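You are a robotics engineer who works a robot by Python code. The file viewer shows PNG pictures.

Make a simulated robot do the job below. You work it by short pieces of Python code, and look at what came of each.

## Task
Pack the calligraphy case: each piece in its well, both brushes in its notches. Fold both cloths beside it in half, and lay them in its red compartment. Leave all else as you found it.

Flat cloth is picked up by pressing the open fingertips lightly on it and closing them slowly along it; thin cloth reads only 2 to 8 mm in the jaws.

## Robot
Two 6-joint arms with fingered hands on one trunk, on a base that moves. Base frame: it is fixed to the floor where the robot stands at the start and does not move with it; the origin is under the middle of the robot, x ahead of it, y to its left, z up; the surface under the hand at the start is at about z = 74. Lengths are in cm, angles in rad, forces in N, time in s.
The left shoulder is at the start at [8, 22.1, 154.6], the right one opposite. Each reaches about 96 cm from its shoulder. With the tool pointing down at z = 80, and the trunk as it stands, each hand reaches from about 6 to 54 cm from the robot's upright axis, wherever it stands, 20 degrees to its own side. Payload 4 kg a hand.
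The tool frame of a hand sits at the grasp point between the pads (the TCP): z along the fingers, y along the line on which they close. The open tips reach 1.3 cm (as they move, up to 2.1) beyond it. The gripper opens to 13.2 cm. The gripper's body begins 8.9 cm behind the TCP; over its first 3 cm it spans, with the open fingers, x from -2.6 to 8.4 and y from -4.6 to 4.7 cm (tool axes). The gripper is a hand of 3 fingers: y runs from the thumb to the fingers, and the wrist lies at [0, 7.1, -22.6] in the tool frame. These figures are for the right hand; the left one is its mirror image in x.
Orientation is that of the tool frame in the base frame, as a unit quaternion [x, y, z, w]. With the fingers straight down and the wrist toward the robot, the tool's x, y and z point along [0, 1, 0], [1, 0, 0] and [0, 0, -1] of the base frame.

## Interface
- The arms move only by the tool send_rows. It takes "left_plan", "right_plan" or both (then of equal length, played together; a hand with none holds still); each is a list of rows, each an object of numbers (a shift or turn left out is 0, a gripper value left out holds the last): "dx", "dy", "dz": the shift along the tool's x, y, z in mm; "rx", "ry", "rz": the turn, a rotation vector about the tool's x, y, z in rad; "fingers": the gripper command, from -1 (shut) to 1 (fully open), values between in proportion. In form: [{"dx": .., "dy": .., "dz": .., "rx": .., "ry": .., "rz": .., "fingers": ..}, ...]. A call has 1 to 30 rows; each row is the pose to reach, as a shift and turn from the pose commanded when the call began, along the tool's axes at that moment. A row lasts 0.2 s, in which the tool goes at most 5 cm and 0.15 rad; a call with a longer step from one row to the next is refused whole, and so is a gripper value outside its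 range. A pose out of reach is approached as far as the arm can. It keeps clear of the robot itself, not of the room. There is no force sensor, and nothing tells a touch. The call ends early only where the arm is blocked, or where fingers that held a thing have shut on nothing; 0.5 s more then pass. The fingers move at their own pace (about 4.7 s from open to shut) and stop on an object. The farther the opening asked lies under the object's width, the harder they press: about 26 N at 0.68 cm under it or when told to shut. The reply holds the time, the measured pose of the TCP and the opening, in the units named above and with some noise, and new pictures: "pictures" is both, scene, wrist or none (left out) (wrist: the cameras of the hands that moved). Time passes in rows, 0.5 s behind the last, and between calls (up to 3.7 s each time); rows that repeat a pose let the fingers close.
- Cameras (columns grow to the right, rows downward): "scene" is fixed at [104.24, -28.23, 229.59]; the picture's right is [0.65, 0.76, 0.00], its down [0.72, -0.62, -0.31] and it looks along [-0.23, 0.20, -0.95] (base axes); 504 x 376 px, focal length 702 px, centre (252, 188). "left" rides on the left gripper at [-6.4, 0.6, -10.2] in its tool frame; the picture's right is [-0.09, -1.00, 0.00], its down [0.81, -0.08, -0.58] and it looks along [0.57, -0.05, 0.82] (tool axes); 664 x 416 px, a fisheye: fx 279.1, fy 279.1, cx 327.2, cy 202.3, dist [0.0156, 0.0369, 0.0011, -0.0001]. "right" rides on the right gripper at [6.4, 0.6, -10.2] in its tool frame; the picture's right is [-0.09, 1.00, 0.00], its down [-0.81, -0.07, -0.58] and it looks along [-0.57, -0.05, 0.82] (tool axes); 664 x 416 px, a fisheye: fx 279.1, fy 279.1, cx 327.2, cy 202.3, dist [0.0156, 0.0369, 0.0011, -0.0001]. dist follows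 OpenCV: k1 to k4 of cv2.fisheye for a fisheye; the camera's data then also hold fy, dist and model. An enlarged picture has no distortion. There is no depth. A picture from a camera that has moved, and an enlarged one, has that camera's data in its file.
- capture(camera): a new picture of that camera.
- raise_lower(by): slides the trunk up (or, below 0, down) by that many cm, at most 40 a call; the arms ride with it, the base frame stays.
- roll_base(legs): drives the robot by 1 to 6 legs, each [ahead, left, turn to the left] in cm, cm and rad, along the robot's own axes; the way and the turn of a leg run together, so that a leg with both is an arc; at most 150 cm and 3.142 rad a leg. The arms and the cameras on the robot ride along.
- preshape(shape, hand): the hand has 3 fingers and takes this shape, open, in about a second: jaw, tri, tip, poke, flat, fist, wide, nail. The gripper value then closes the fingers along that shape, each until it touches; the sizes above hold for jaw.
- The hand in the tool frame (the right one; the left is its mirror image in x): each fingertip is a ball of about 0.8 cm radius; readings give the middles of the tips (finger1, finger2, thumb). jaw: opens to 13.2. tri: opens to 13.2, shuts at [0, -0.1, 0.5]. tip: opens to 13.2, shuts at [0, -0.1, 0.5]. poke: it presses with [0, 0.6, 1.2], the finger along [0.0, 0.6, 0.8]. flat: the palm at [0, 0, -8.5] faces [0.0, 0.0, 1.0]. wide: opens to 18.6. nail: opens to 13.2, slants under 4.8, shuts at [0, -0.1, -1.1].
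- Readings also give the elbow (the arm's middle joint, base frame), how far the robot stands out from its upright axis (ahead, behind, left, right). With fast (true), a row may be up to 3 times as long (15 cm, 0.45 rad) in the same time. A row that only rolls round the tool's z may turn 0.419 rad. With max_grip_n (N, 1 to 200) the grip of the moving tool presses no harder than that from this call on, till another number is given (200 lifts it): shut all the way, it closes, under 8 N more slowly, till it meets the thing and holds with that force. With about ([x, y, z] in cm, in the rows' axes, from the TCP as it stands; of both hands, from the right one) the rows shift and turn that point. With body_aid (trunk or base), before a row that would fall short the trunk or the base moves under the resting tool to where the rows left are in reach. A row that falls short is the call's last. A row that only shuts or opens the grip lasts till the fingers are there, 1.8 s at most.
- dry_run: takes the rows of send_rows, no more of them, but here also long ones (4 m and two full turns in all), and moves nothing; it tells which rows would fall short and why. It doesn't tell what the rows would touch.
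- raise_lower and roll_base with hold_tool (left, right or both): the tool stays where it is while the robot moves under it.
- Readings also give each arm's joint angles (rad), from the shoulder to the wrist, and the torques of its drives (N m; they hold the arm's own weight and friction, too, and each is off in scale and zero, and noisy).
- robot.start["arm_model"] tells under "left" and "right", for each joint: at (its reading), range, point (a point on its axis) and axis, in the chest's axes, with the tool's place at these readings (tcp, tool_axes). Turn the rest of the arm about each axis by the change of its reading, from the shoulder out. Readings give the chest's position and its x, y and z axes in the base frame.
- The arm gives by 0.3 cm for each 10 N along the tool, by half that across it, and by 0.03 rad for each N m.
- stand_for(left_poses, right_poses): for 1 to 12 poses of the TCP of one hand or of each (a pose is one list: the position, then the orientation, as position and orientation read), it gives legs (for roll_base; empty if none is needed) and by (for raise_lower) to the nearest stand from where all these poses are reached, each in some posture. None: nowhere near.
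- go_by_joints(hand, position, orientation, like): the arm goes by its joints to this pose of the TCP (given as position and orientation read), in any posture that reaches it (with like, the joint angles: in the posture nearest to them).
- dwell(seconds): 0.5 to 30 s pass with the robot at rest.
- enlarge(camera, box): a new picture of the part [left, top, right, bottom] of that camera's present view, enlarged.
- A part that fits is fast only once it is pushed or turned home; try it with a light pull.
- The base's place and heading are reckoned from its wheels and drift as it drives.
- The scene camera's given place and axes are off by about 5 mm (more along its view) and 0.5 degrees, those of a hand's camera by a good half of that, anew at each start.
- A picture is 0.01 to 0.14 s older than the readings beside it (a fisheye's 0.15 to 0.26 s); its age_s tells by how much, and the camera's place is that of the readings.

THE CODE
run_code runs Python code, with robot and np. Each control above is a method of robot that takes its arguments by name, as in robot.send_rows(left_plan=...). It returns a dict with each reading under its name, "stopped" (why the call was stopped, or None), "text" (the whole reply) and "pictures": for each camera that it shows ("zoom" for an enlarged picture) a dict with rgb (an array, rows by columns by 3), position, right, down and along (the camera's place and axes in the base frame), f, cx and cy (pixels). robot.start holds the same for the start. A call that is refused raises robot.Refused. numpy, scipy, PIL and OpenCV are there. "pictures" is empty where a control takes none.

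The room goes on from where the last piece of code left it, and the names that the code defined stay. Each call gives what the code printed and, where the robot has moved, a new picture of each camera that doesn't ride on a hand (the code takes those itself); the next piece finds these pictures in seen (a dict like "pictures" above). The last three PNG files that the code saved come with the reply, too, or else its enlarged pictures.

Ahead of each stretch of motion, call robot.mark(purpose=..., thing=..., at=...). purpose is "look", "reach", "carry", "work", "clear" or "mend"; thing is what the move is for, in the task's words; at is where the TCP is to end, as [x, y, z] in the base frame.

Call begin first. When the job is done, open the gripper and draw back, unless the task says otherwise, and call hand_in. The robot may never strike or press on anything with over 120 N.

Request:
begin()

```text
The code runs in /workdir/runs/start0.
clock: 0.0
left_position: [51.55, 23.56, 84.33]
left_orientation: [0.707, 0.707, -0.001, -0.001]
left_opening: 13.19
left_shape: jaw
left_fingertips: [[-1.23, 7.3, 0.48], [1.18, 7.48, 0.52], [0.01, -7.51, 0.31]]
left_joint angles: [0.03, 0.443, 0.0, 0.777, -0.021, -1.916, -0.03]
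left_joint torques: [1.04, 20.19, 0.51, 4.16, 0.08, -0.63, 0.09]
left_elbow: [27.5, 22.7, 122.4]
right_position: [53.12, -19.78, 87.33]
right_orientation: [0.707, 0.707, 0.0, 0.0]
right_opening: 13.19
right_shape: jaw
right_fingertips: [[1.13, 7.45, 0.49], [-1.17, 7.45, 0.47], [0.02, -7.51, 0.37]]
right_joint angles: [-0.044, 0.454, 0.0, 0.855, 0.031, -2.005, 0.047]
right_joint torques: [-0.27, 14.36, -0.67, 5.86, 0.03, -0.39, 0.17]
right_elbow: [27.9, -21.2, 122.6]
trunk travel left (down, up): [-79.9, 4.1]
robot x, y, heading: [-0.27, -0.09, -0.001]
stands out: [66.0, 29.0, 30.0, 30.0]
chest position: [0.46, 0.02, 154.6]
chest axes: [[1.0, 0.0, -0.003], [0.0, 1.0, -0.0001], [0.003, 0.0001, 1.0]]
at 0 s; pictures: scene
```

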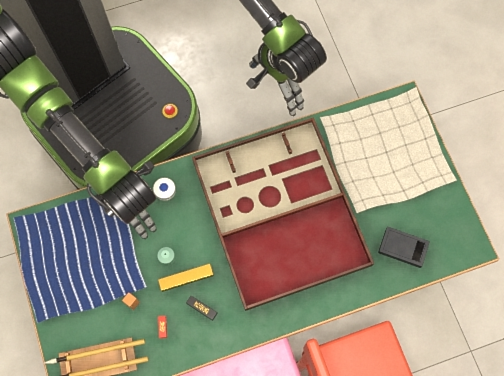

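```python
import json
from PIL import Image
print(robot.start.keys())
for k,v in robot.start.items():
    if k not in('pictures','text'): print(k, v)
p=robot.start['pictures']['scene']
print({k:v for k,v in p.items() if k!='rgb'})
r=robot.enlarge(camera='scene',box=[180,110,390,320])
print(r.keys())
z=r['pictures']['zoom']; print({k:v for k,v in z.items() if k!='rgb'}, z['rgb'].shape)
r=robot.enlarge(camera='scene',box=[0,160,240,376])
r=robot.enlarge(camera='scene',box=[300,70,504,290])
```

```text
dict_keys(['stopped', 'text', 'clock', 'left_position', 'left_orientation', 'left_opening', 'left_shape', 'left_fingertips', 'left_joint angles', 'left_joint torques', 'left_elbow', 'right_position', 'right_orientation', 'right_opening', 'right_shape', 'right_fingertips', 'right_joint angles', 'right_joint torques', 'right_elbow', 'trunk travel left (down, up)', 'robot x, y, heading', 'stands out', 'chest position', 'chest axes', 'pictures', 'arm_model'])
stopped None
clock 0.0
left_position [51.55, 23.56, 84.33]
left_orientation [0.707, 0.707, -0.001, -0.001]
left_opening 13.19
left_shape jaw
left_fingertips [[-1.23, 7.3, 0.48], [1.18, 7.48, 0.52], [0.01, -7.51, 0.31]]
left_joint angles [0.03, 0.443, 0.0, 0.777, -0.021, -1.916, -0.03]
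left_joint torques [1.04, 20.19, 0.51, 4.16, 0.08, -0.63, 0.09]
left_elbow [27.5, 22.7, 122.4]
right_position [53.12, -19.78, 87.33]
right_orientation [0.707, 0.707, 0.0, 0.0]
right_opening 13.19
right_shape jaw
right_fingertips [[1.13, 7.45, 0.49], [-1.17, 7.45, 0.47], [0.02, -7.51, 0.37]]
right_joint angles [-0.044, 0.454, 0.0, 0.855, 0.031, -2.005, 0.047]
right_joint torques [-0.27, 14.36, -0.67, 5.86, 0.03, -0.39, 0.17]
right_elbow [27.9, -21.2, 122.6]
trunk travel left (down, up) [-79.9, 4.1]
robot x, y, heading [-0.27, -0.09, -0.001]
stands out [66.0, 29.0, 30.0, 30.0]
chest position [0.46, 0.02, 154.6]
chest axes [[1.0, 0.0, -0.003], [0.0, 1.0, -0.0001], [0.003, 0.0001, 1.0]]
arm_model {'left': {'at': [0.02915, 0.44349, 0.0, 0.7772, -0.02007, -1.91655, -0.02932], 'range': [[-1.8675, 1.8675], [-1.15192, 2.16421], [0.0, 0.0], [0.03491, 2.56563], [-2.86234, 2.86234], [-2.00713, 2.00713], [-3.00197, 3.00197]], 'point': [[7.51, 22.07, 10.4], [7.54, 22.07, 0.04], [12.39, 22.21, -10.11], [27.14, 22.64, -32.15], [36.14, 22.9, -39.44], [58.0, 23.54, -47.35], [53.53, 23.54, -52.74]], 'axis': [[-0.003, -0.0001, 1.0], [0.0292, -0.9996, 0.0], [0.0, 0.0, 0.0], [0.0292, -0.9996, 0.0], [-0.9399, -0.0274, 0.3402], [0.0223, -0.9996, -0.0189], [0.6389, -0.0003, 0.7693]], 'slides': [False, False, False, False, False, False, False], 'tcp': [51.04, 23.55, -69.95], 'tool_axes': [[0.0002, 1.0, 0.0001], [1.0, -0.0002, 0.005], [0.005, 0.0001, -1.0]]}, 'right': {'at': [-0.04433, 0.45448, 0.0, 0.85486, 0.03089, -2.00451, 0.04677], 'range': [[-1.8675, 1.8675], [-1.15192, 2.16421], [0.0, 0.0], [0.03491, 2.56563], [-2.86234, 2.86234], [-2.00713, 2.00713], [-3.00197, 3.00197]], 'point': [[7.51, -22.1, 10.4], [7.54, -22.1, 0.03], [12.5, -21.88, -10.06], [27.49, -21.21, -31.93], [37.09, -20.79, -38.4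], [59.55, -19.79, -44.35], [55.08, -19.8, -49.73]], 'axis': [[0.003, 0.0001, -1.0], [0.0443, -0.999, 0.0], [0.0, 0.0, 0.0], [0.0443, -0.999, 0.0], [0.9658, 0.0428, -0.2556], [0.0364, -0.9989, -0.0298], [-0.6388, -0.0004, -0.7694]], 'slides': [False, False, False, False, False, False, False], 'tcp': [52.59, -19.8, -66.94], 'tool_axes': [[-0.0005, 1.0, -0.0001], [1.0, 0.0005, 0.0052], [0.0052, -0.0001, -1.0]]}}
{'position': array([104.24, -28.23, 229.59]), 'right': array([0.6546, 0.756 , 0.    ]), 'down': array([ 0.719 , -0.6225, -0.3089]), 'along': array([-0.2336,  0.2022, -0.9511]), 'f': 701.6, 'cx': 252.0, 'cy': 188.0, 'age_s': 0.13}
dict_keys(['stopped', 'text', '1.79 times; it has an f, cx and cy of its own', 'pictures'])
{'position': array([104.24, -28.23, 229.59]), 'right': array([0.6546, 0.756 , 0.    ]), 'down': array([ 0.719 , -0.6225, -0.3089]), 'along': array([-0.2336,  0.2022, -0.9511]), 'f': 1256.2, 'cx': 192.9, 'cy': 139.7, 'age_s': 0.13} (376, 504, 3)
at 0 s; pictures: 002_zoom.png, 003_zoom.png, 004_zoom.png
```

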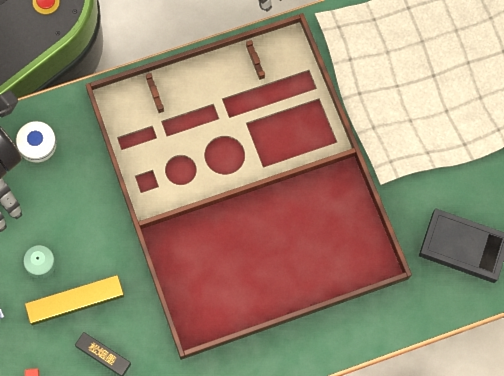

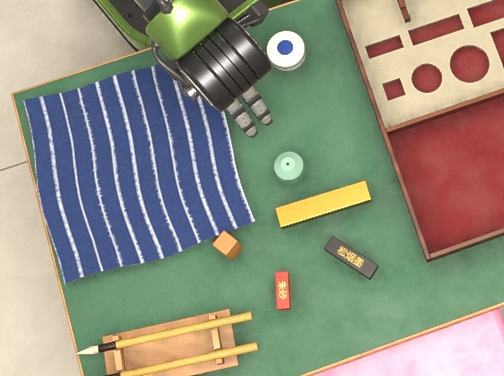

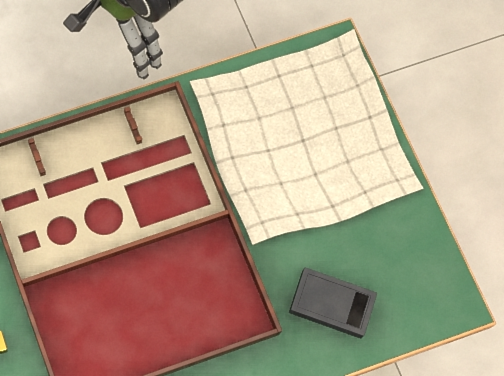

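```python
import cv2, os
from scipy.spatial.transform import Rotation as Rot
np.set_printoptions(precision=2,suppress=True,linewidth=150)
def proj(p,P):
    P=np.asarray(P,float); d=P-np.asarray(p['position'])
    x=d@np.asarray(p['right']); y=d@np.asarray(p['down']); z=d@np.asarray(p['along'])
    if p.get('model') and 'fish' in str(p.get('model')):
        r=np.hypot(x,y); th=np.arctan2(r,z); k=p['dist']
        td=th*(1+k[0]*th**2+k[1]*th**4+k[2]*th**6+k[3]*th**8)
        s=td/np.maximum(r,1e-9)
        return np.stack([p['cx']+p['f']*x*s,p['cy']+p.get('fy',p['f'])*y*s],-1)
    return np.stack([p['cx']+p['f']*x/z,p['cy']+p['f']*y/z],-1)
def ray(p,u,v):
    a=(u-p['cx'])/p['f']; b=(v-p['cy'])/p.get('fy',p['f'])
    if p.get('model') and 'fish' in str(p.get('model')):
        td=np.hypot(a,b); k=p['dist']; th=td
        for i in range(30):
            th=th-(th*(1+k[0]*th**2+k[1]*th**4+k[2]*th**6+k[3]*th**8)-td)/(1+3*k[0]*th**2+5*k[1]*th**4+7*k[2]*th**6+9*k[3]*th**8)
        s=np.sin(th)/max(td,1e-9); d=np.array([a*s,b*s,np.cos(th)])
    else: d=np.array([a,b,1.])
    w=d[0]*np.asarray(p['right'])+d[1]*np.asarray(p['down'])+d[2]*np.asarray(p['along'])
    return w/np.linalg.norm(w)
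def hit(p,u,v,z):
    w=ray(p,u,v); o=np.asarray(p['position']); return o+w*(z-o[2])/w[2]
def save(name,a):
    Image.fromarray(np.asarray(a).astype(np.uint8)).save(name)
def zoom(cam,box):
    return robot.enlarge(camera=cam,box=[int(b) for b in box])['pictures']['zoom']
def cap(cam):
    return robot.capture(camera=cam)['pictures'][cam]
L0=cap('left'); R0=cap('right')
print({k:v for k,v in L0.items() if k!='rgb'})
save('L0.png',cv2.resize(L0['rgb'],None,fx=1.6,fy=1.6,interpolation=cv2.INTER_CUBIC)); save('R0.png',cv2.resize(R0['rgb'],None,fx=1.6,fy=1.6,interpolation=cv2.INTER_CUBIC))
S0=robot.start['pictures']['scene']
for uv in [(8,214),(415,82),(498,259),(193,154),(314,116),(373,265),(247,309)]:
    print(uv,hit(S0,*uv,74))
```

```text
{'position': array([52.18, 17.19, 94.47]), 'right': array([-1.  , -0.09,  0.  ]), 'down': array([-0.07,  0.81,  0.57]), 'along': array([-0.05,  0.57, -0.82]), 'f': 279.1, 'cx': 327.2, 'cy': 202.3, 'fy': 279.1, 'dist': array([ 0.02,  0.04,  0.  , -0.  ]), 'model': 'fisheye', 'age_s': 0.236}
(8, 214) [ 33.99 -41.77  74.  ]
(415, 82) [71.53 52.95 74.  ]
(498, 259) [115.12  35.8   74.  ]
(193, 154) [50.47 -0.18 74.  ]
(314, 116) [62.01 28.1  74.  ]
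(373, 265) [97.64 13.51 74.  ]
(247, 309) [ 86.54 -14.37  74.  ]
at 0 s; pictures: L0.png, R0.png
```

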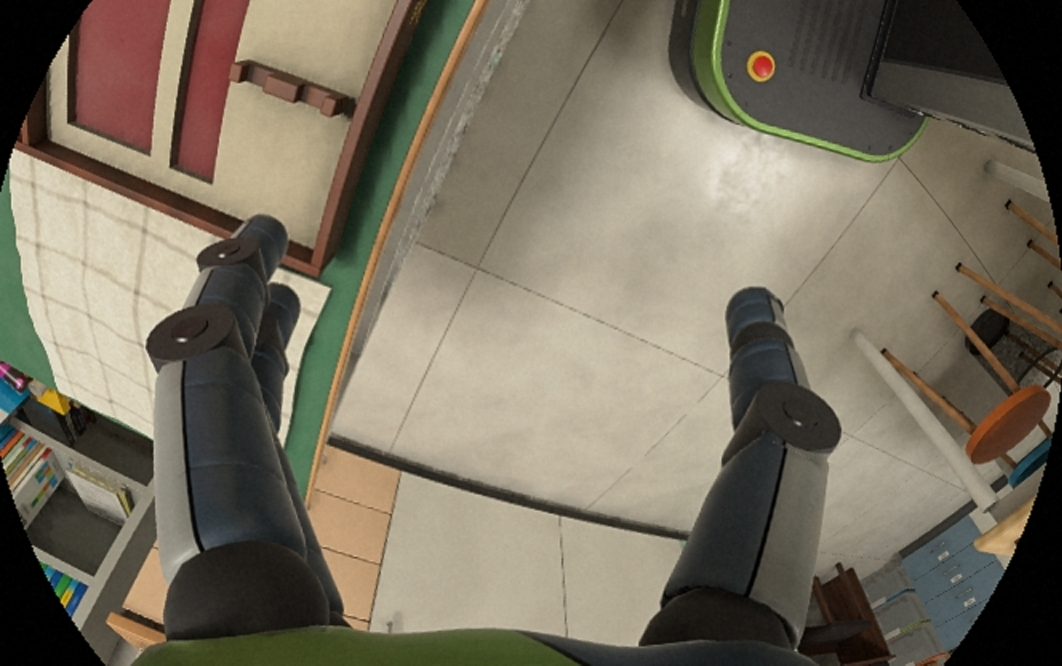

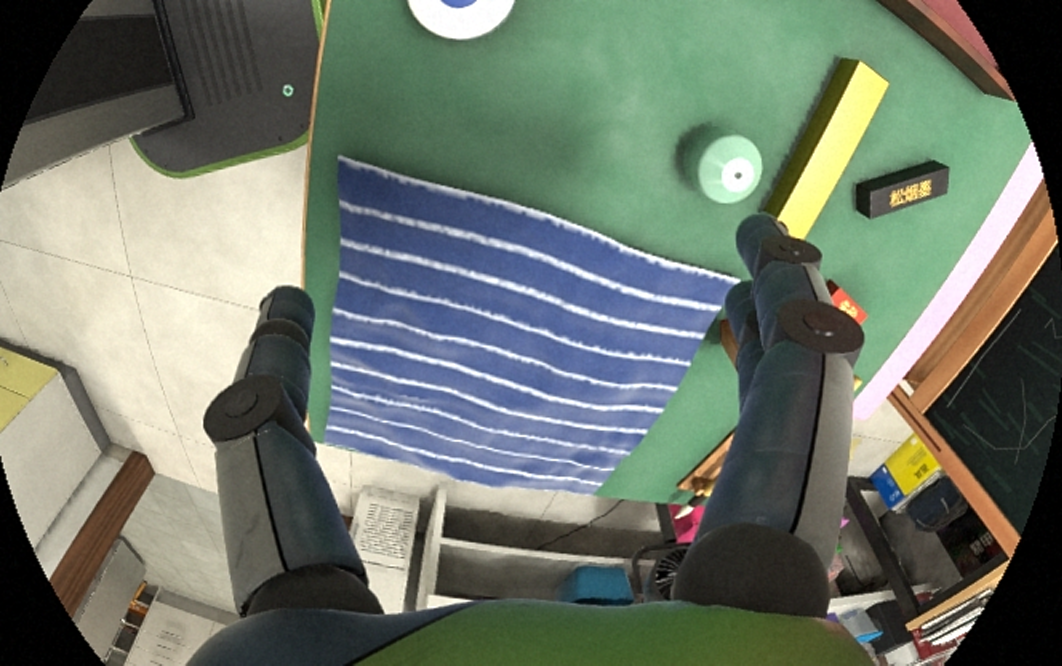

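```python
import time
t0=time.time()
def mosaic(box=(0,60,504,376),K=6):
    # returns a virtual camera picture with K x resolution
    W,H=504//K, 376//K
    big=np.zeros((376*K,504*K,3),np.uint8)
    xs=list(range(box[0],box[2]-W,W-4))+[box[2]-W]; ys=list(range(box[1],box[3]-H,H-4))+[box[3]-H]
    S=dict(S0); S['f']=S0['f']*K; S['cx']=S0['cx']*K; S['cy']=S0['cy']*K
    for y in ys:
        for x in xs:
            z=zoom('scene',[x,y,x+W,y+H])
            s=S['f']/z['f']
            M=np.array([[s,0,S['cx']-s*z['cx']],[0,s,S['cy']-s*z['cy']]])
            w=cv2.warpAffine(z['rgb'],M,(504*K,376*K),flags=cv2.INTER_LINEAR)
            m=cv2.warpAffine(np.pad(np.ones((372,500),np.uint8),2),M,(504*K,376*K),flags=cv2.INTER_NEAREST)>0
            big[m]=w[m]
    S['rgb']=big
    return S
M0=mosaic()
print(time.time()-t0)
save('m0.png',M0['rgb'][360::2,::2])
```

```text
13.07375693321228
at 0 s; pictures: m0.png
```

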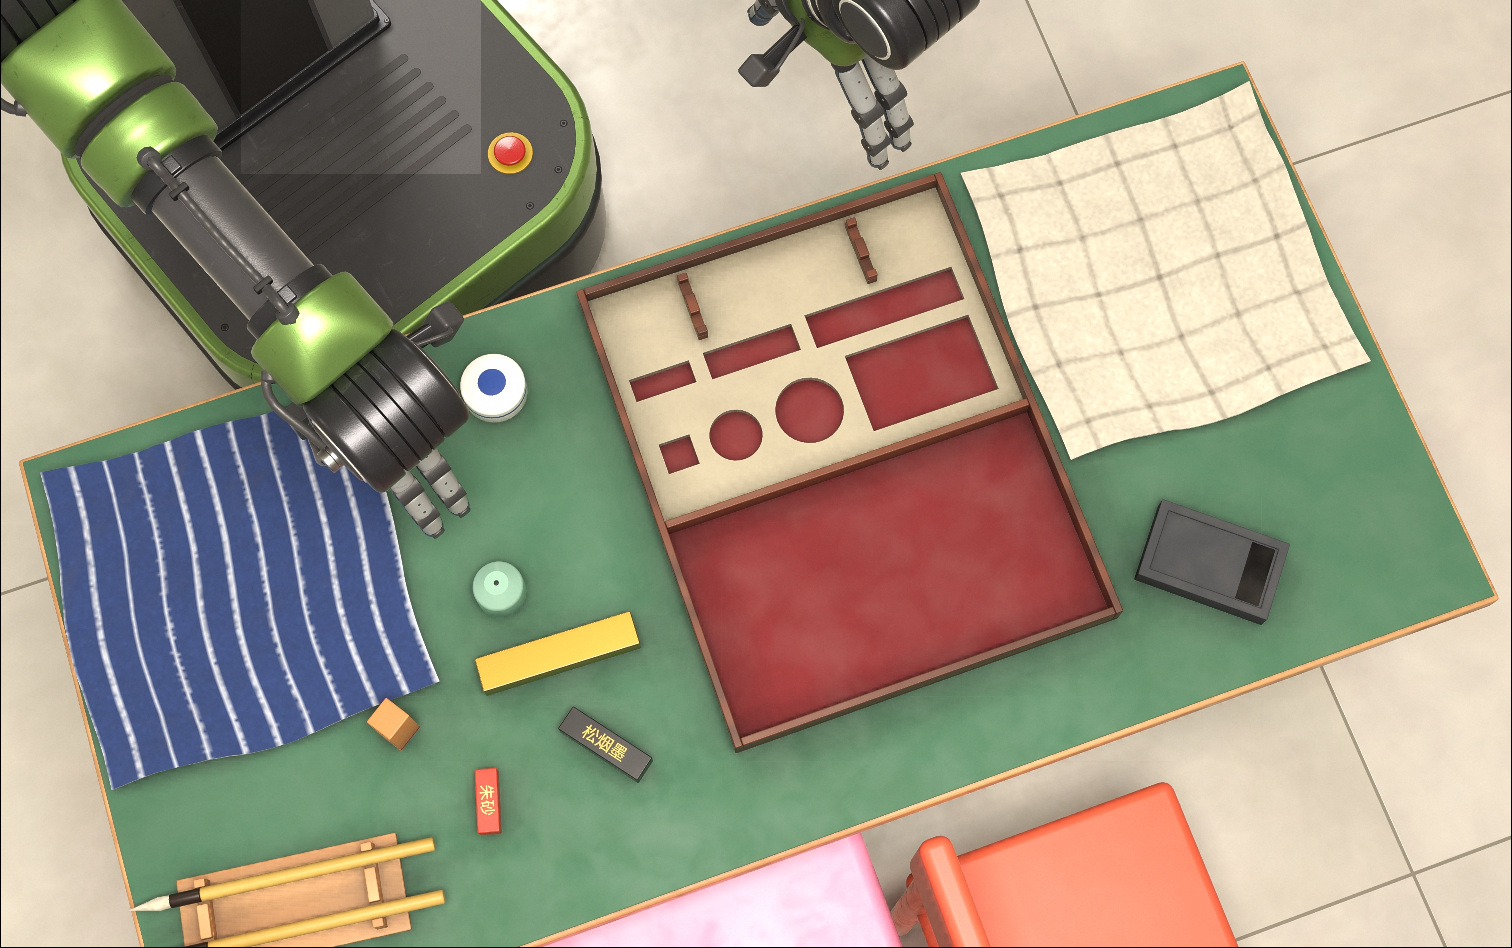

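```python
def m0(u,v): return (2*u,2*v+360)
A=hit(M0,*m0(20,461),74); B=hit(M0,*m0(1245,62),74); C=hit(M0,*m0(1498,599),74)
print(A,B,C,np.linalg.norm(B-A),np.linalg.norm(C-B),np.degrees(np.arctan2(*(B-A)[[1,0]])),np.degrees(np.arctan2(*(C-B)[[1,0]])))
TH=np.arctan2(*(B-A)[[1,0]])-np.pi/2
U=np.array([np.cos(TH),np.sin(TH),0]); V=np.array([-np.sin(TH),np.cos(TH),0]); Z=np.array([0,0,1.])
def T2B(t): t=np.asarray(t,float); return t[...,0:1]*U+t[...,1:2]*V+t[...,2:3]*Z
def B2T(b): b=np.asarray(b,float); return np.stack([b@U,b@V,b@Z],-1)
print(TH,B2T(A),B2T(B),B2T(C))
def ortho(p,ur,vr,z,s=12,grid=5,name=None,T=None):
    # picture: up = +u, left = +v
    T=T or T2B
    us=ur[1]-np.arange(int((ur[1]-ur[0])*s))/s; vs=vr[1]-np.arange(int((vr[1]-vr[0])*s))/s
    uu,vv=np.meshgrid(us,vs,indexing='ij')
    q=proj(p,T(np.stack([uu,vv,np.full_like(uu,z)],-1))).astype(np.float32)
    im=cv2.remap(p['rgb'],q[...,0],q[...,1],cv2.INTER_CUBIC)
    if grid:
        ov=im.copy()
        for g in np.arange(np.ceil(ur[0]/grid)*grid,ur[1],grid):
            y=int(round((ur[1]-g)*s)); cv2.line(ov,(0,y),(im.shape[1],y),(0,255,255),1); cv2.putText(im,'%g'%g,(2,y-2),0,0.45,(255,0,0),1); cv2.putText(ov,'%g'%g,(2,y-2),0,0.45,(255,0,0),1)
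        for g in np.arange(np.ceil(vr[0]/grid)*grid,vr[1],grid):
            x=int(round((vr[1]-g)*s)); cv2.line(ov,(x,0),(x,im.shape[0]),(0,255,255),1); cv2.putText(im,'%g'%g,(x+2,12),0,0.45,(255,0,0),1); cv2.putText(ov,'%g'%g,(x+2,12),0,0.45,(255,0,0),1)
        im=cv2.addWeighted(ov,0.3,im,0.7,0)
    if name: save(name,im)
    return im
ortho(M0,(40,100),(-32,82),74,s=14,name='o0.png');
```

```text
[ 33.72 -41.96  74.  ] [71.27 53.21 74.  ] [115.42  35.92  74.  ] 102.30671580758572 47.412636089705536 68.46644201169511 -21.3869469738553
-0.37583148656504695 [ 46.77 -26.65  74.  ] [46.77 75.65 74.  ] [94.18 75.77 74.  ]
at 0 s; pictures: o0.png
```

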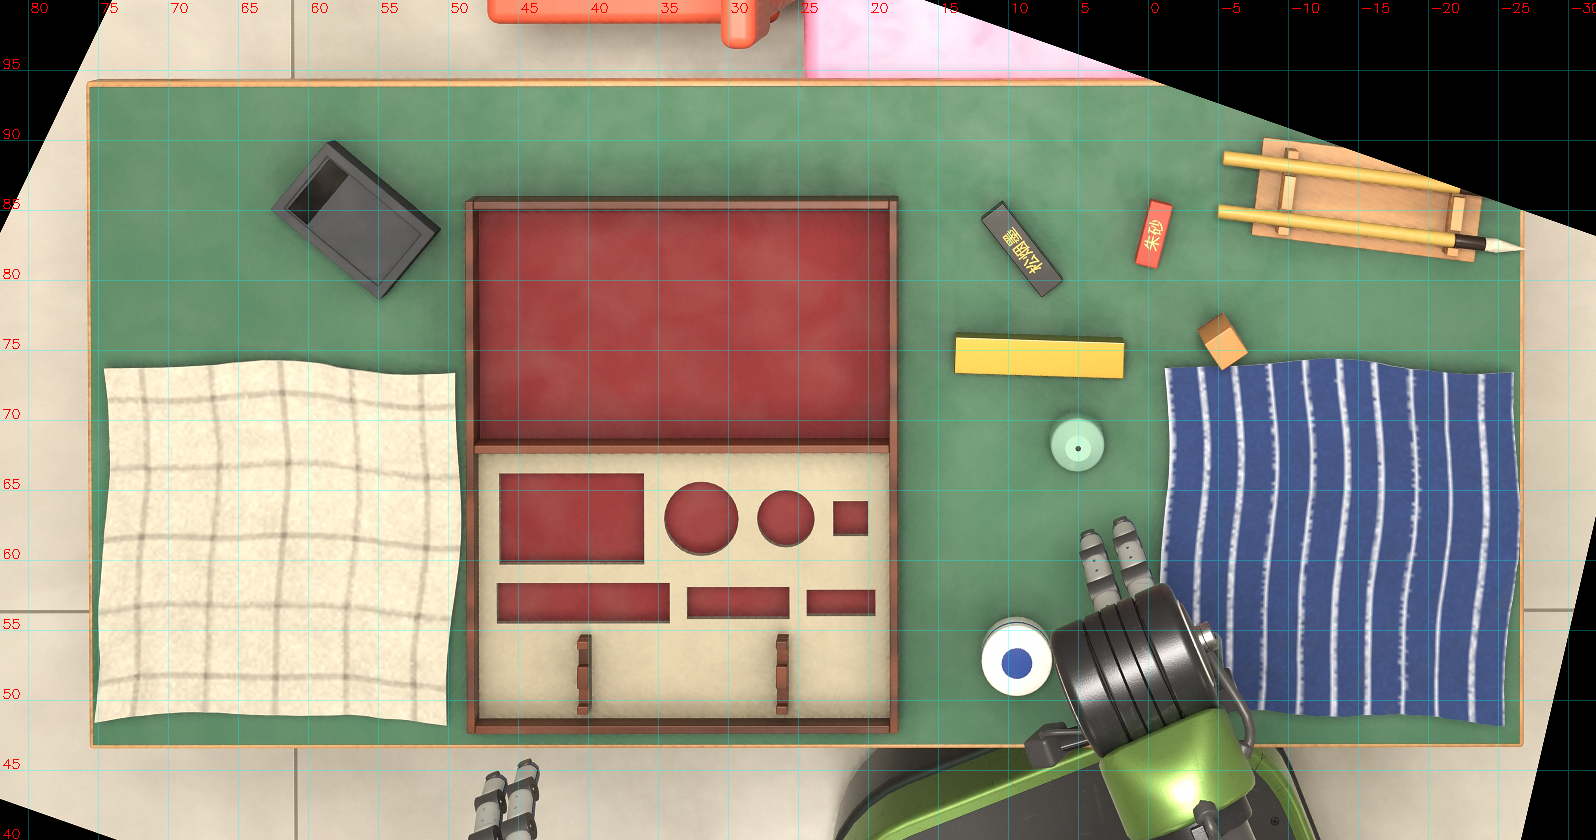

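```python
def vcam(cam,boxes):
    return [zoom(cam,b) for b in boxes]
Lz=[zoom('left',b) for b in ([120,0,280,100],[0,0,160,130],[130,90,290,200],[400,0,600,125])]
for z in Lz: print({k:v for k,v in z.items() if k!='rgb'}, z['rgb'].shape)
save('a.png',np.vstack([np.hstack([Lz[0]['rgb'],Lz[1]['rgb']]),np.hstack([Lz[2]['rgb'],Lz[3]['rgb']])]))
def crop(p,box,s=1):
    q=dict(p); x0,y0,x1,y1=[int(b) for b in box]
    q['rgb']=cv2.resize(p['rgb'][y0:y1,x0:x1],None,fx=s,fy=s,interpolation=cv2.INTER_CUBIC)
    q['f']=p['f']*s; q['cx']=(p['cx']-x0+0.5)*s-0.5; q['cy']=(p['cy']-y0+0.5)*s-0.5
    if 'fy' in p: q['fy']=p['fy']*s
    return q
c1=crop(M0,(1560,660,2120,1240),2); save('b.png',c1['rgb'])
```

```text
{'position': array([52.18, 17.19, 94.47]), 'right': array([-1.  , -0.09,  0.  ]), 'down': array([-0.07,  0.81,  0.57]), 'along': array([-0.05,  0.57, -0.82]), 'f': 733.9, 'cx': 794.7, 'cy': 861.7, 'age_s': 0.236} (664, 664, 3)
{'position': array([52.18, 17.19, 94.47]), 'right': array([-1.  , -0.09,  0.  ]), 'down': array([-0.07,  0.81,  0.57]), 'along': array([-0.05,  0.57, -0.82]), 'f': 359.6, 'cx': 771.0, 'cy': 771.0, 'age_s': 0.236} (664, 664, 3)
{'position': array([52.18, 17.19, 94.47]), 'right': array([-1.  , -0.09,  0.  ]), 'down': array([-0.07,  0.81,  0.57]), 'along': array([-0.05,  0.57, -0.82]), 'f': 886.8, 'cx': 782.7, 'cy': 558.6, 'age_s': 0.236} (664, 664, 3)
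{'position': array([52.18, 17.19, 94.47]), 'right': array([-1.  , -0.09,  0.  ]), 'down': array([-0.07,  0.81,  0.57]), 'along': array([-0.05,  0.57, -0.82]), 'f': 354.9, 'cx': -97.2, 'cy': 760.9, 'age_s': 0.236} (664, 664, 3)
at 0 s; pictures: a.png, b.png
```

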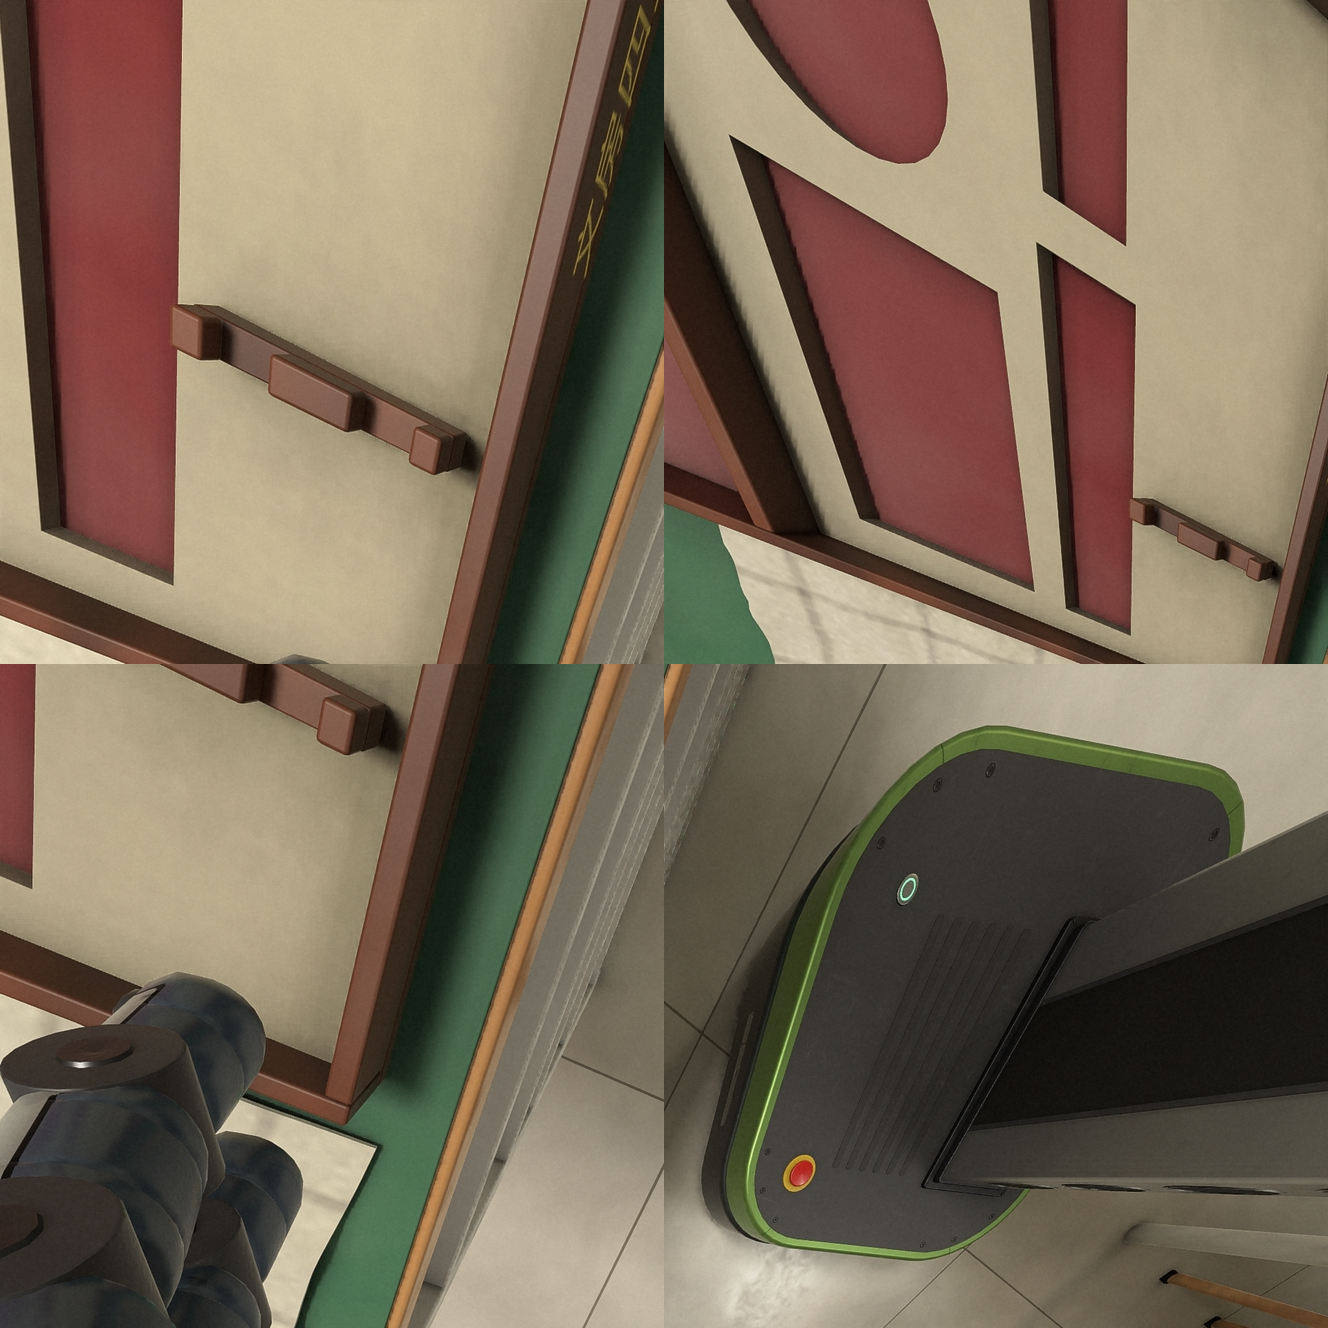

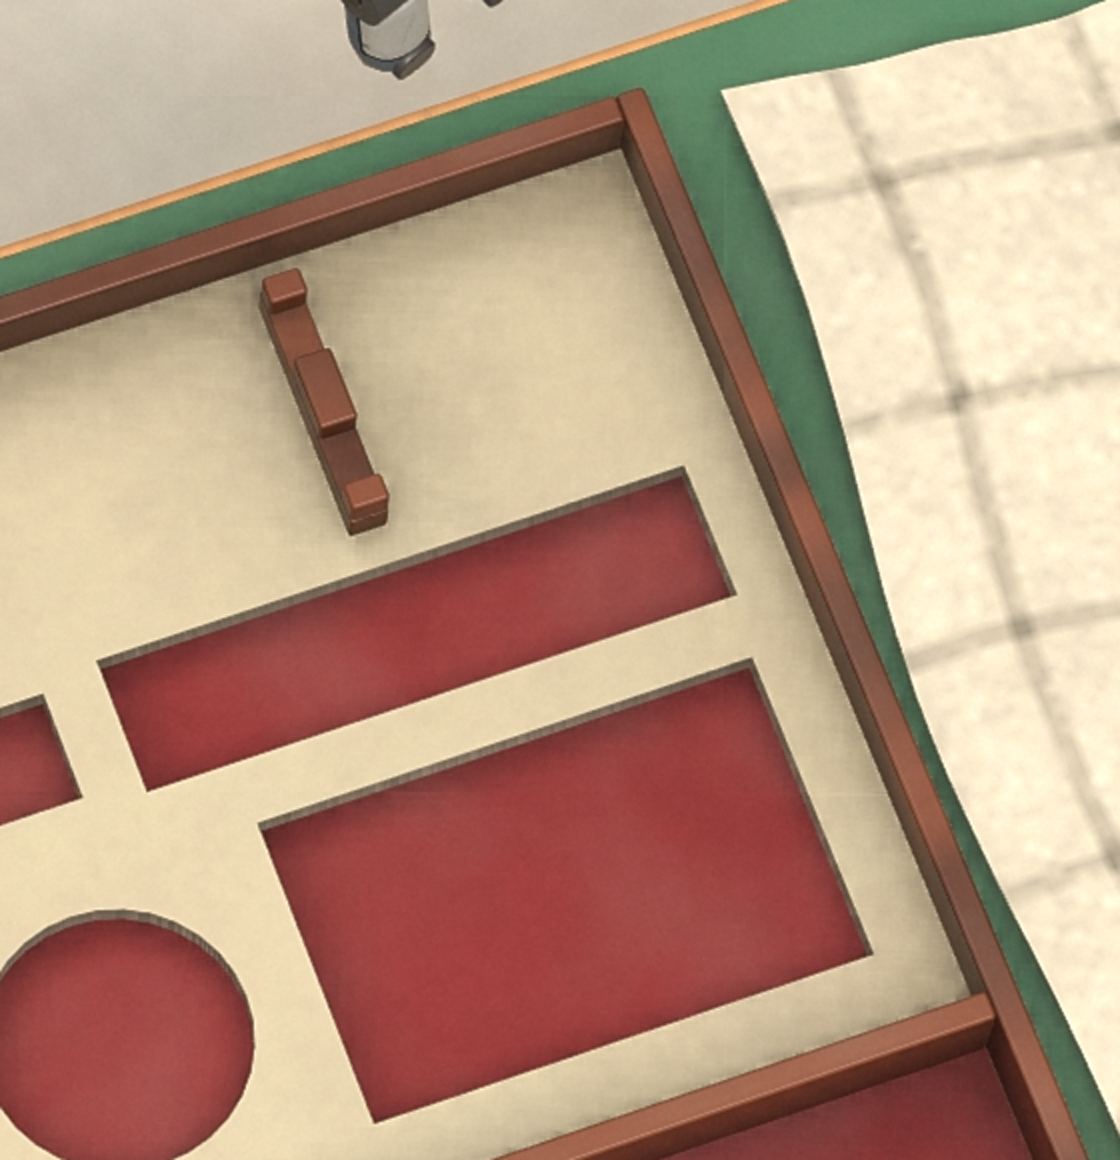

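```python
def tri(obs):
    Aa=np.zeros((3,3)); b=np.zeros(3); rs=[]
    for p,u,v in obs:
        w=ray(p,u,v); o=np.asarray(p['position']); Pm=np.eye(3)-np.outer(w,w); Aa+=Pm; b+=Pm@o; rs.append((Pm,o))
    X=np.linalg.solve(Aa,b); return X,[float(np.linalg.norm(Pm@(X-o))) for Pm,o in rs]
pts={'big FR':[(c1,374,1122),(Lz[1],65,134)],'big NR':[(c1,259,824),(Lz[1],333,292)],'big NL':[(c1,752,657),(Lz[1],370,591)],
'long FR':[(c1,147,791),(Lz[1],373,242)],'long NR':[(c1,97,661),(Lz[1],472,305)],'long NL':[(c1,683,466),(Lz[0],174,584)],'long FL':[(c1,736,595),(Lz[0],41,530)],
'cloth':[(c1,722,91),(Lz[2],382,482)],'wall':[(c1,642,89),(Lz[2],346,459)],
'wall in':[(c1,622,122),(Lz[2],326,428)],
'post far':[(c1,366,495),(Lz[0],185,327)],'post mid':[(c1,325,390),(Lz[0],310,392)],'post near':[(c1,284,285),(Lz[0],424,450)],
'estop':[(M0,*m0(509,150)),(Lz[3],802-664,1172-664)]}
for k,o in pts.items():
    X,e=tri(o); print(k,B2T(X),np.round(e,2), X)
for uv in [(701,1180),(775,900),(720,1060)]: print('base edge',hit(Lz[3],uv[0]-664,uv[1]-664,8))
for uv in [(563,1057),(498,1160),(445,1285)]: print('cabinet foot',B2T(hit(Lz[2],uv[0],uv[1]-664,0)))
for uv in [(330,440),(500,490),(690,535)]: print('wall foot',B2T(hit(L0,uv[0]/1.6,uv[1]/1.6,0)))
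for uv in [(857,333),(936,294),(960,267)]: print('left things',B2T(hit(L0,uv[0]/1.6,uv[1]/1.6,0)))
for uv in [(340,480),(440,490),(150,455),(60,375),(660,505)]: print('right things',B2T(hit(R0,uv[0]/1.6,uv[1]/1.6,0)))
```

```text
big FR [66.17 36.18 73.93] [0.12 0.12] [74.83  9.36 73.93]
big NR [59.62 36.21 73.54] [0.1 0.1] [68.75 11.8  73.54]
big NL [59.47 46.84 73.75] [0.43 0.43] [72.51 21.74 73.75]
long FR [58.23 34.31 73.49] [0.03 0.03] [66.76 10.54 73.49]
long NR [55.27 34.32 73.22] [0.01 0.01] [64.01 11.64 73.22]
long NL [55.13 47.09 73.53] [0.49 0.49] [68.57 23.57 73.53]
long FL [58.11 47.05 73.71] [0.47 0.47] [71.33 22.44 73.71]
cloth [47.07 51.11 72.32] [0.7 0.7] [62.55 30.27 72.32]
wall [47.48 49.01 74.79] [0.67 0.67] [62.15 28.16 74.79]
wall in [48.05 48.38 74.77] [0.65 0.65] [62.46 27.37 74.77]
post far [54.2  40.53 74.71] [0.27 0.27] [65.29 17.81 74.71]
post mid [51.76 40.61 74.49] [0.3 0.3] [63.05 18.78 74.49]
post near [49.29 40.67 74.27] [0.31 0.31] [60.78 19.74 74.27]
estop [10.35 17.99 25.49] [1.09 1.09] [16.23 12.93 25.49]
base edge [25.23 15.43  8.  ]
base edge [ 24.84 -18.41   8.  ]
base edge [27.22 -1.54  8.  ]
cabinet foot [45.32 84.94  0.  ]
cabinet foot [ 48.05 101.77   0.  ]
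cabinet foot [ 48.83 124.47   0.  ]
wall foot [ 50.37 169.34   0.  ]
wall foot [-14.05 165.89   0.  ]
wall foot [-111.25  166.85    0.  ]
left things [-83.92  49.91   0.  ]
left things [-102.86   23.03    0.  ]
left things [-103.37   11.04    0.  ]
right things [  24.39 -153.54    0.  ]
right things [  64.79 -144.34    0.  ]
right things [ -76.63 -182.85    0.  ]
right things [-116.52 -143.31    0.  ]
right things [ 155.33 -132.52    0.  ]
at 0 s; pictures: none, as the robot has not moved
```

```python
from scipy.optimize import least_squares
AM=robot.start['arm_model']
def fk(h,q,all_=False):
    m=AM[h]; R=np.eye(3); t=np.zeros(3); P=[]
    for i in range(7):
        p=np.array(m['point'][i]); P.append(R@p+t)
        if i==2: continue
        a=np.array(m['axis'][i]); a=a/np.linalg.norm(a)
        Ri=Rot.from_rotvec(a*(q[i]-m['at'][i])).as_matrix()
        t=t+R@(p-Ri@p); R=R@Ri
    pos=R@np.array(m['tcp'])+t; Rt=R@np.array(m['tool_axes']).T
    return (pos,Rt,P) if all_ else (pos,Rt)
def ik(h,pos,Rt,q0,margin=0.0):
    rg=np.array(AM[h]['range']); idx=[0,1,3,4,5,6]
    lo=rg[idx,0]+margin; hi=rg[idx,1]-margin
    def f(x):
        q=np.zeros(7); q[idx]=x; p,R=fk(h,q)
        return np.r_[(p-pos),20*Rot.from_matrix(R@Rt.T).as_rotvec()]
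    s=least_squares(f,np.clip(np.array(q0)[idx],lo+1e-4,hi-1e-4),bounds=(lo,hi),xtol=1e-6,ftol=1e-8,max_nfev=60)
    q=np.zeros(7); q[idx]=s.x; return q,np.linalg.norm(s.fun)
def Rdown(alpha):
    # table-frame tool axes; alpha (deg) = direction of thumb (-y), from +u to +v
    a=np.radians(alpha); y=-np.array([np.cos(a),np.sin(a),0]); z=np.array([0,0,-1.]); return np.column_stack([np.cross(y,z),y,z])
def Rz(a): return Rot.from_rotvec([0,0,a]).as_matrix()
def to_chest(p,R,st):  # st = u,v,heading(table frame),chest z
    Q=Rz(st[2]); return Q.T@(np.array(p,float)-np.array([st[0],st[1],st[3]]))-np.array([0.4,0,0]),Q.T@R
def test(h,p,al,st,seeds=None):
    pc,Rc=to_chest(p,Rdown(al),st); out=[]
    sh=np.array(AM[h]['point'][0]); az=np.arctan2(pc[1]-sh[1],pc[0]-sh[0])*(1 if h=='left' else -1)
    for j5,j6,j7 in [(0.6,-1,2.2),(-0.6,-1,-2.2),(0.6,-1,-2.2),(-0.6,-1,2.2)]:
        q,e=ik(h,pc,Rc,[az,0.8,0,0.8,j5,j6,j7])
        if e<0.05 and q[5]<0: return q
    return None
jobs=[('right',(74.5,7.8),-1.7),('right',(57,40.4),0),('right',(82.2,9),-52.5),('right',(57,29.3),0),('right',(83.3,-.4),-103),('right',(57,22),0),
('right',(76,-5),-30),('right',(63,21.3),0),('right',(68.5,5),-10),('right',(63,26),0),('right',(53.5,9.4),0),('right',(63,32),0),
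('right',(84.5,-14),-7),('right',(88.3,-14),-7),('right',(51,34),0),('right',(54,34),0),('left',(84.3,56.5),-39.7),('left',(63,41),0)]
for st in [(15,3,0,128),(15,2,0,122)]:
    print(st)
    for h,p,al in jobs:
        print(h,p,al,test(h,(*p,75.5),al,st),test(h,(*p,85),al,st))
```

```text
(15, 3, 0, 128)
right (74.5, 7.8) -1.7 [-0.55  0.39  0.    1.38 -0.39 -1.19 -2.53] [-0.55  0.45  0.    1.58 -0.36 -1.42 -2.62]
right (57, 40.4) 0 [-1.15  0.97  0.    0.36 -0.71 -1.12 -1.74] [-1.15  0.86  0.    0.85 -0.63 -1.42 -1.99]
right (82.2, 9) -52.5 [-0.55  0.87  0.    0.54 -0.71 -1.39 -1.55] [-0.55  0.82  0.    0.92 -0.69 -1.64 -1.76]
right (57, 29.3) 0 [-1.06  0.49  0.    1.23 -0.61 -1.37 -2.06] [-1.06  0.54  0.    1.43 -0.59 -1.58 -2.2 ]
right (83.3, -0.4) -103 None [-0.39  0.94  0.    0.68 -0.61 -2.   -1.11]
right (57, 22) 0 [-0.99  0.31  0.    1.5  -0.57 -1.41 -2.18] [-0.99  0.37  0.    1.69 -0.57 -1.63 -2.31]
right (76, -5) -30 [-0.36  0.33  0.    1.47 -0.53 -1.35 -2.26] [-0.36  0.4   0.    1.66 -0.52 -1.57 -2.39]
right (63, 21.3) 0 [-0.89  0.39  0.    1.38 -0.54 -1.33 -2.24] [-0.89  0.45  0.    1.57 -0.52 -1.54 -2.37]
right (68.5, 5) -10 [-0.58  0.23  0.    1.62 -0.47 -1.33 -2.39] [-0.58  0.3   0.    1.8  -0.46 -1.56 -2.51]
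right (63, 26) 0 [-0.94  0.5   0.    1.2  -0.57 -1.3  -2.16] [-0.94  0.55  0.    1.41 -0.54 -1.51 -2.3 ]
right (53.5, 9.4) 0 [-0.88 -0.01  0.    1.91 -0.52 -1.44 -2.31] [-0.88  0.08  0.    2.1  -0.52 -1.68 -2.45]
right (63, 32) 0 [-1.    0.68  0.    0.91 -0.61 -1.23 -2.04] [-1.    0.69  0.    1.16 -0.57 -1.45 -2.19]
right (84.5, -14) -7 [-0.11  0.47  0.    1.26 -0.17 -1.05 -2.88] [-0.11  0.52  0.    1.46 -0.15 -1.3  -2.92]
right (88.3, -14) -7 [-0.1   0.6   0.    1.05 -0.17 -0.97 -2.87] [-0.1   0.62  0.    1.28 -0.15 -1.22 -2.92]
right (51, 34) 0 [-1.2   0.54  0.    1.14 -0.65 -1.42 -1.93] [-1.2   0.58  0.    1.35 -0.64 -1.63 -2.09]
right (54, 34) 0 [-1.15  0.58  0.    1.07 -0.64 -1.37 -1.96] [-1.15  0.62  0.    1.3  -0.62 -1.58 -2.11]
left (84.3, 56.5) -39.7 None [ 0.57  0.91  0.    0.74  0.66 -1.45  1.87]
left (63, 41) 0 [ 0.45 -0.02  0.    1.92  0.3  -1.27  2.69] [ 0.45  0.07  0.    2.11  0.28 -1.54  2.78]
(15, 2, 0, 122)
right (74.5, 7.8) -1.7 [-0.56  0.43  0.    1.49 -0.38 -1.34 -2.57] [-0.56  0.53  0.    1.64 -0.37 -1.56 -2.66]
right (57, 40.4) 0 [-1.15  0.92  0.    0.64 -0.65 -1.3  -1.89] [-1.15  0.92  0.    0.91 -0.63 -1.51 -2.06]
right (82.2, 9) -52.5 [-0.56  0.85  0.    0.77 -0.69 -1.55 -1.67] [-0.56  0.87  0.    1.   -0.71 -1.75 -1.84]
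right (57, 29.3) 0 [-1.07  0.54  0.    1.33 -0.6  -1.5  -2.14] [-1.07  0.62  0.    1.48 -0.6  -1.69 -2.27]
right (83.3, -0.4) -103 [-0.41  1.01  0.    0.46 -0.57 -1.87 -1.  ] None
right (57, 22) 0 [-1.    0.36  0.    1.6  -0.57 -1.55 -2.25] [-1.    0.47  0.    1.74 -0.58 -1.75 -2.38]
right (76, -5) -30 [-0.38  0.38  0.    1.58 -0.53 -1.49 -2.33] [-0.38  0.48  0.    1.72 -0.53 -1.7  -2.45]
right (63, 21.3) 0 [-0.9   0.44  0.    1.48 -0.53 -1.46 -2.31] [-0.9   0.53  0.    1.62 -0.53 -1.66 -2.43]
right (68.5, 5) -10 [-0.6   0.28  0.    1.72 -0.47 -1.48 -2.45] [-0.6   0.39  0.    1.86 -0.47 -1.7  -2.56]
right (63, 26) 0 [-0.95  0.55  0.    1.31 -0.55 -1.43 -2.23] [-0.95  0.63  0.    1.46 -0.55 -1.63 -2.35]
right (53.5, 9.4) 0 [-0.9   0.06  0.    2.02 -0.53 -1.59 -2.39] [-0.9   0.19  0.    2.17 -0.55 -1.84 -2.53]
right (63, 32) 0 [-1.01  0.71  0.    1.03 -0.59 -1.36 -2.12] [-1.01  0.76  0.    1.21 -0.57 -1.56 -2.25]
right (84.5, -14) -7 [-0.13  0.5   0.    1.39 -0.17 -1.21 -2.89] [-0.13  0.58  0.    1.54 -0.16 -1.44 -2.93]
right (88.3, -14) -7 [-0.12  0.61  0.    1.2  -0.17 -1.14 -2.88] [-0.12  0.68  0.    1.36 -0.16 -1.36 -2.92]
right (51, 34) 0 [-1.2   0.59  0.    1.24 -0.64 -1.54 -2.02] [-1.2   0.66  0.    1.4  -0.65 -1.73 -2.16]
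right (54, 34) 0 [-1.15  0.62  0.    1.18 -0.63 -1.5  -2.04] [-1.15  0.69  0.    1.34 -0.63 -1.68 -2.17]
left (84.3, 56.5) -39.7 [ 0.58  0.97  0.    0.53  0.68 -1.33  1.76] [ 0.58  0.95  0.    0.84  0.66 -1.56  1.94]
left (63, 41) 0 [ 0.48  0.04  0.    2.04  0.3  -1.44  2.73] [ 0.48  0.18  0.    2.19  0.3  -1.72  2.81]
at 0 s; pictures: none, as the robot has not moved
```

```python
I=lambda t:t
a=ortho(Lz[3],(-10,40),(-35,35),25,s=8,T=I); b=ortho(Lz[3],(-10,40),(-35,35),8,s=8,T=I); c=ortho(M0,(-10,40),(-35,35),25,s=8,T=I); d=ortho(M0,(-10,40),(-35,35),8,s=8,T=I)
save('a.png',np.vstack([np.hstack([a,b]),np.hstack([c,d])]))
ortho(M0,(64,92),(-28,16),74,s=34,grid=2,name='b.png');
Rzs=[zoom('right',b) for b in ([420,20,610,160],[240,0,340,50])]
save('c.png',np.hstack([z['rgb'] for z in Rzs]))
```

```text
at 0 s; pictures: a.png, b.png, c.png
```

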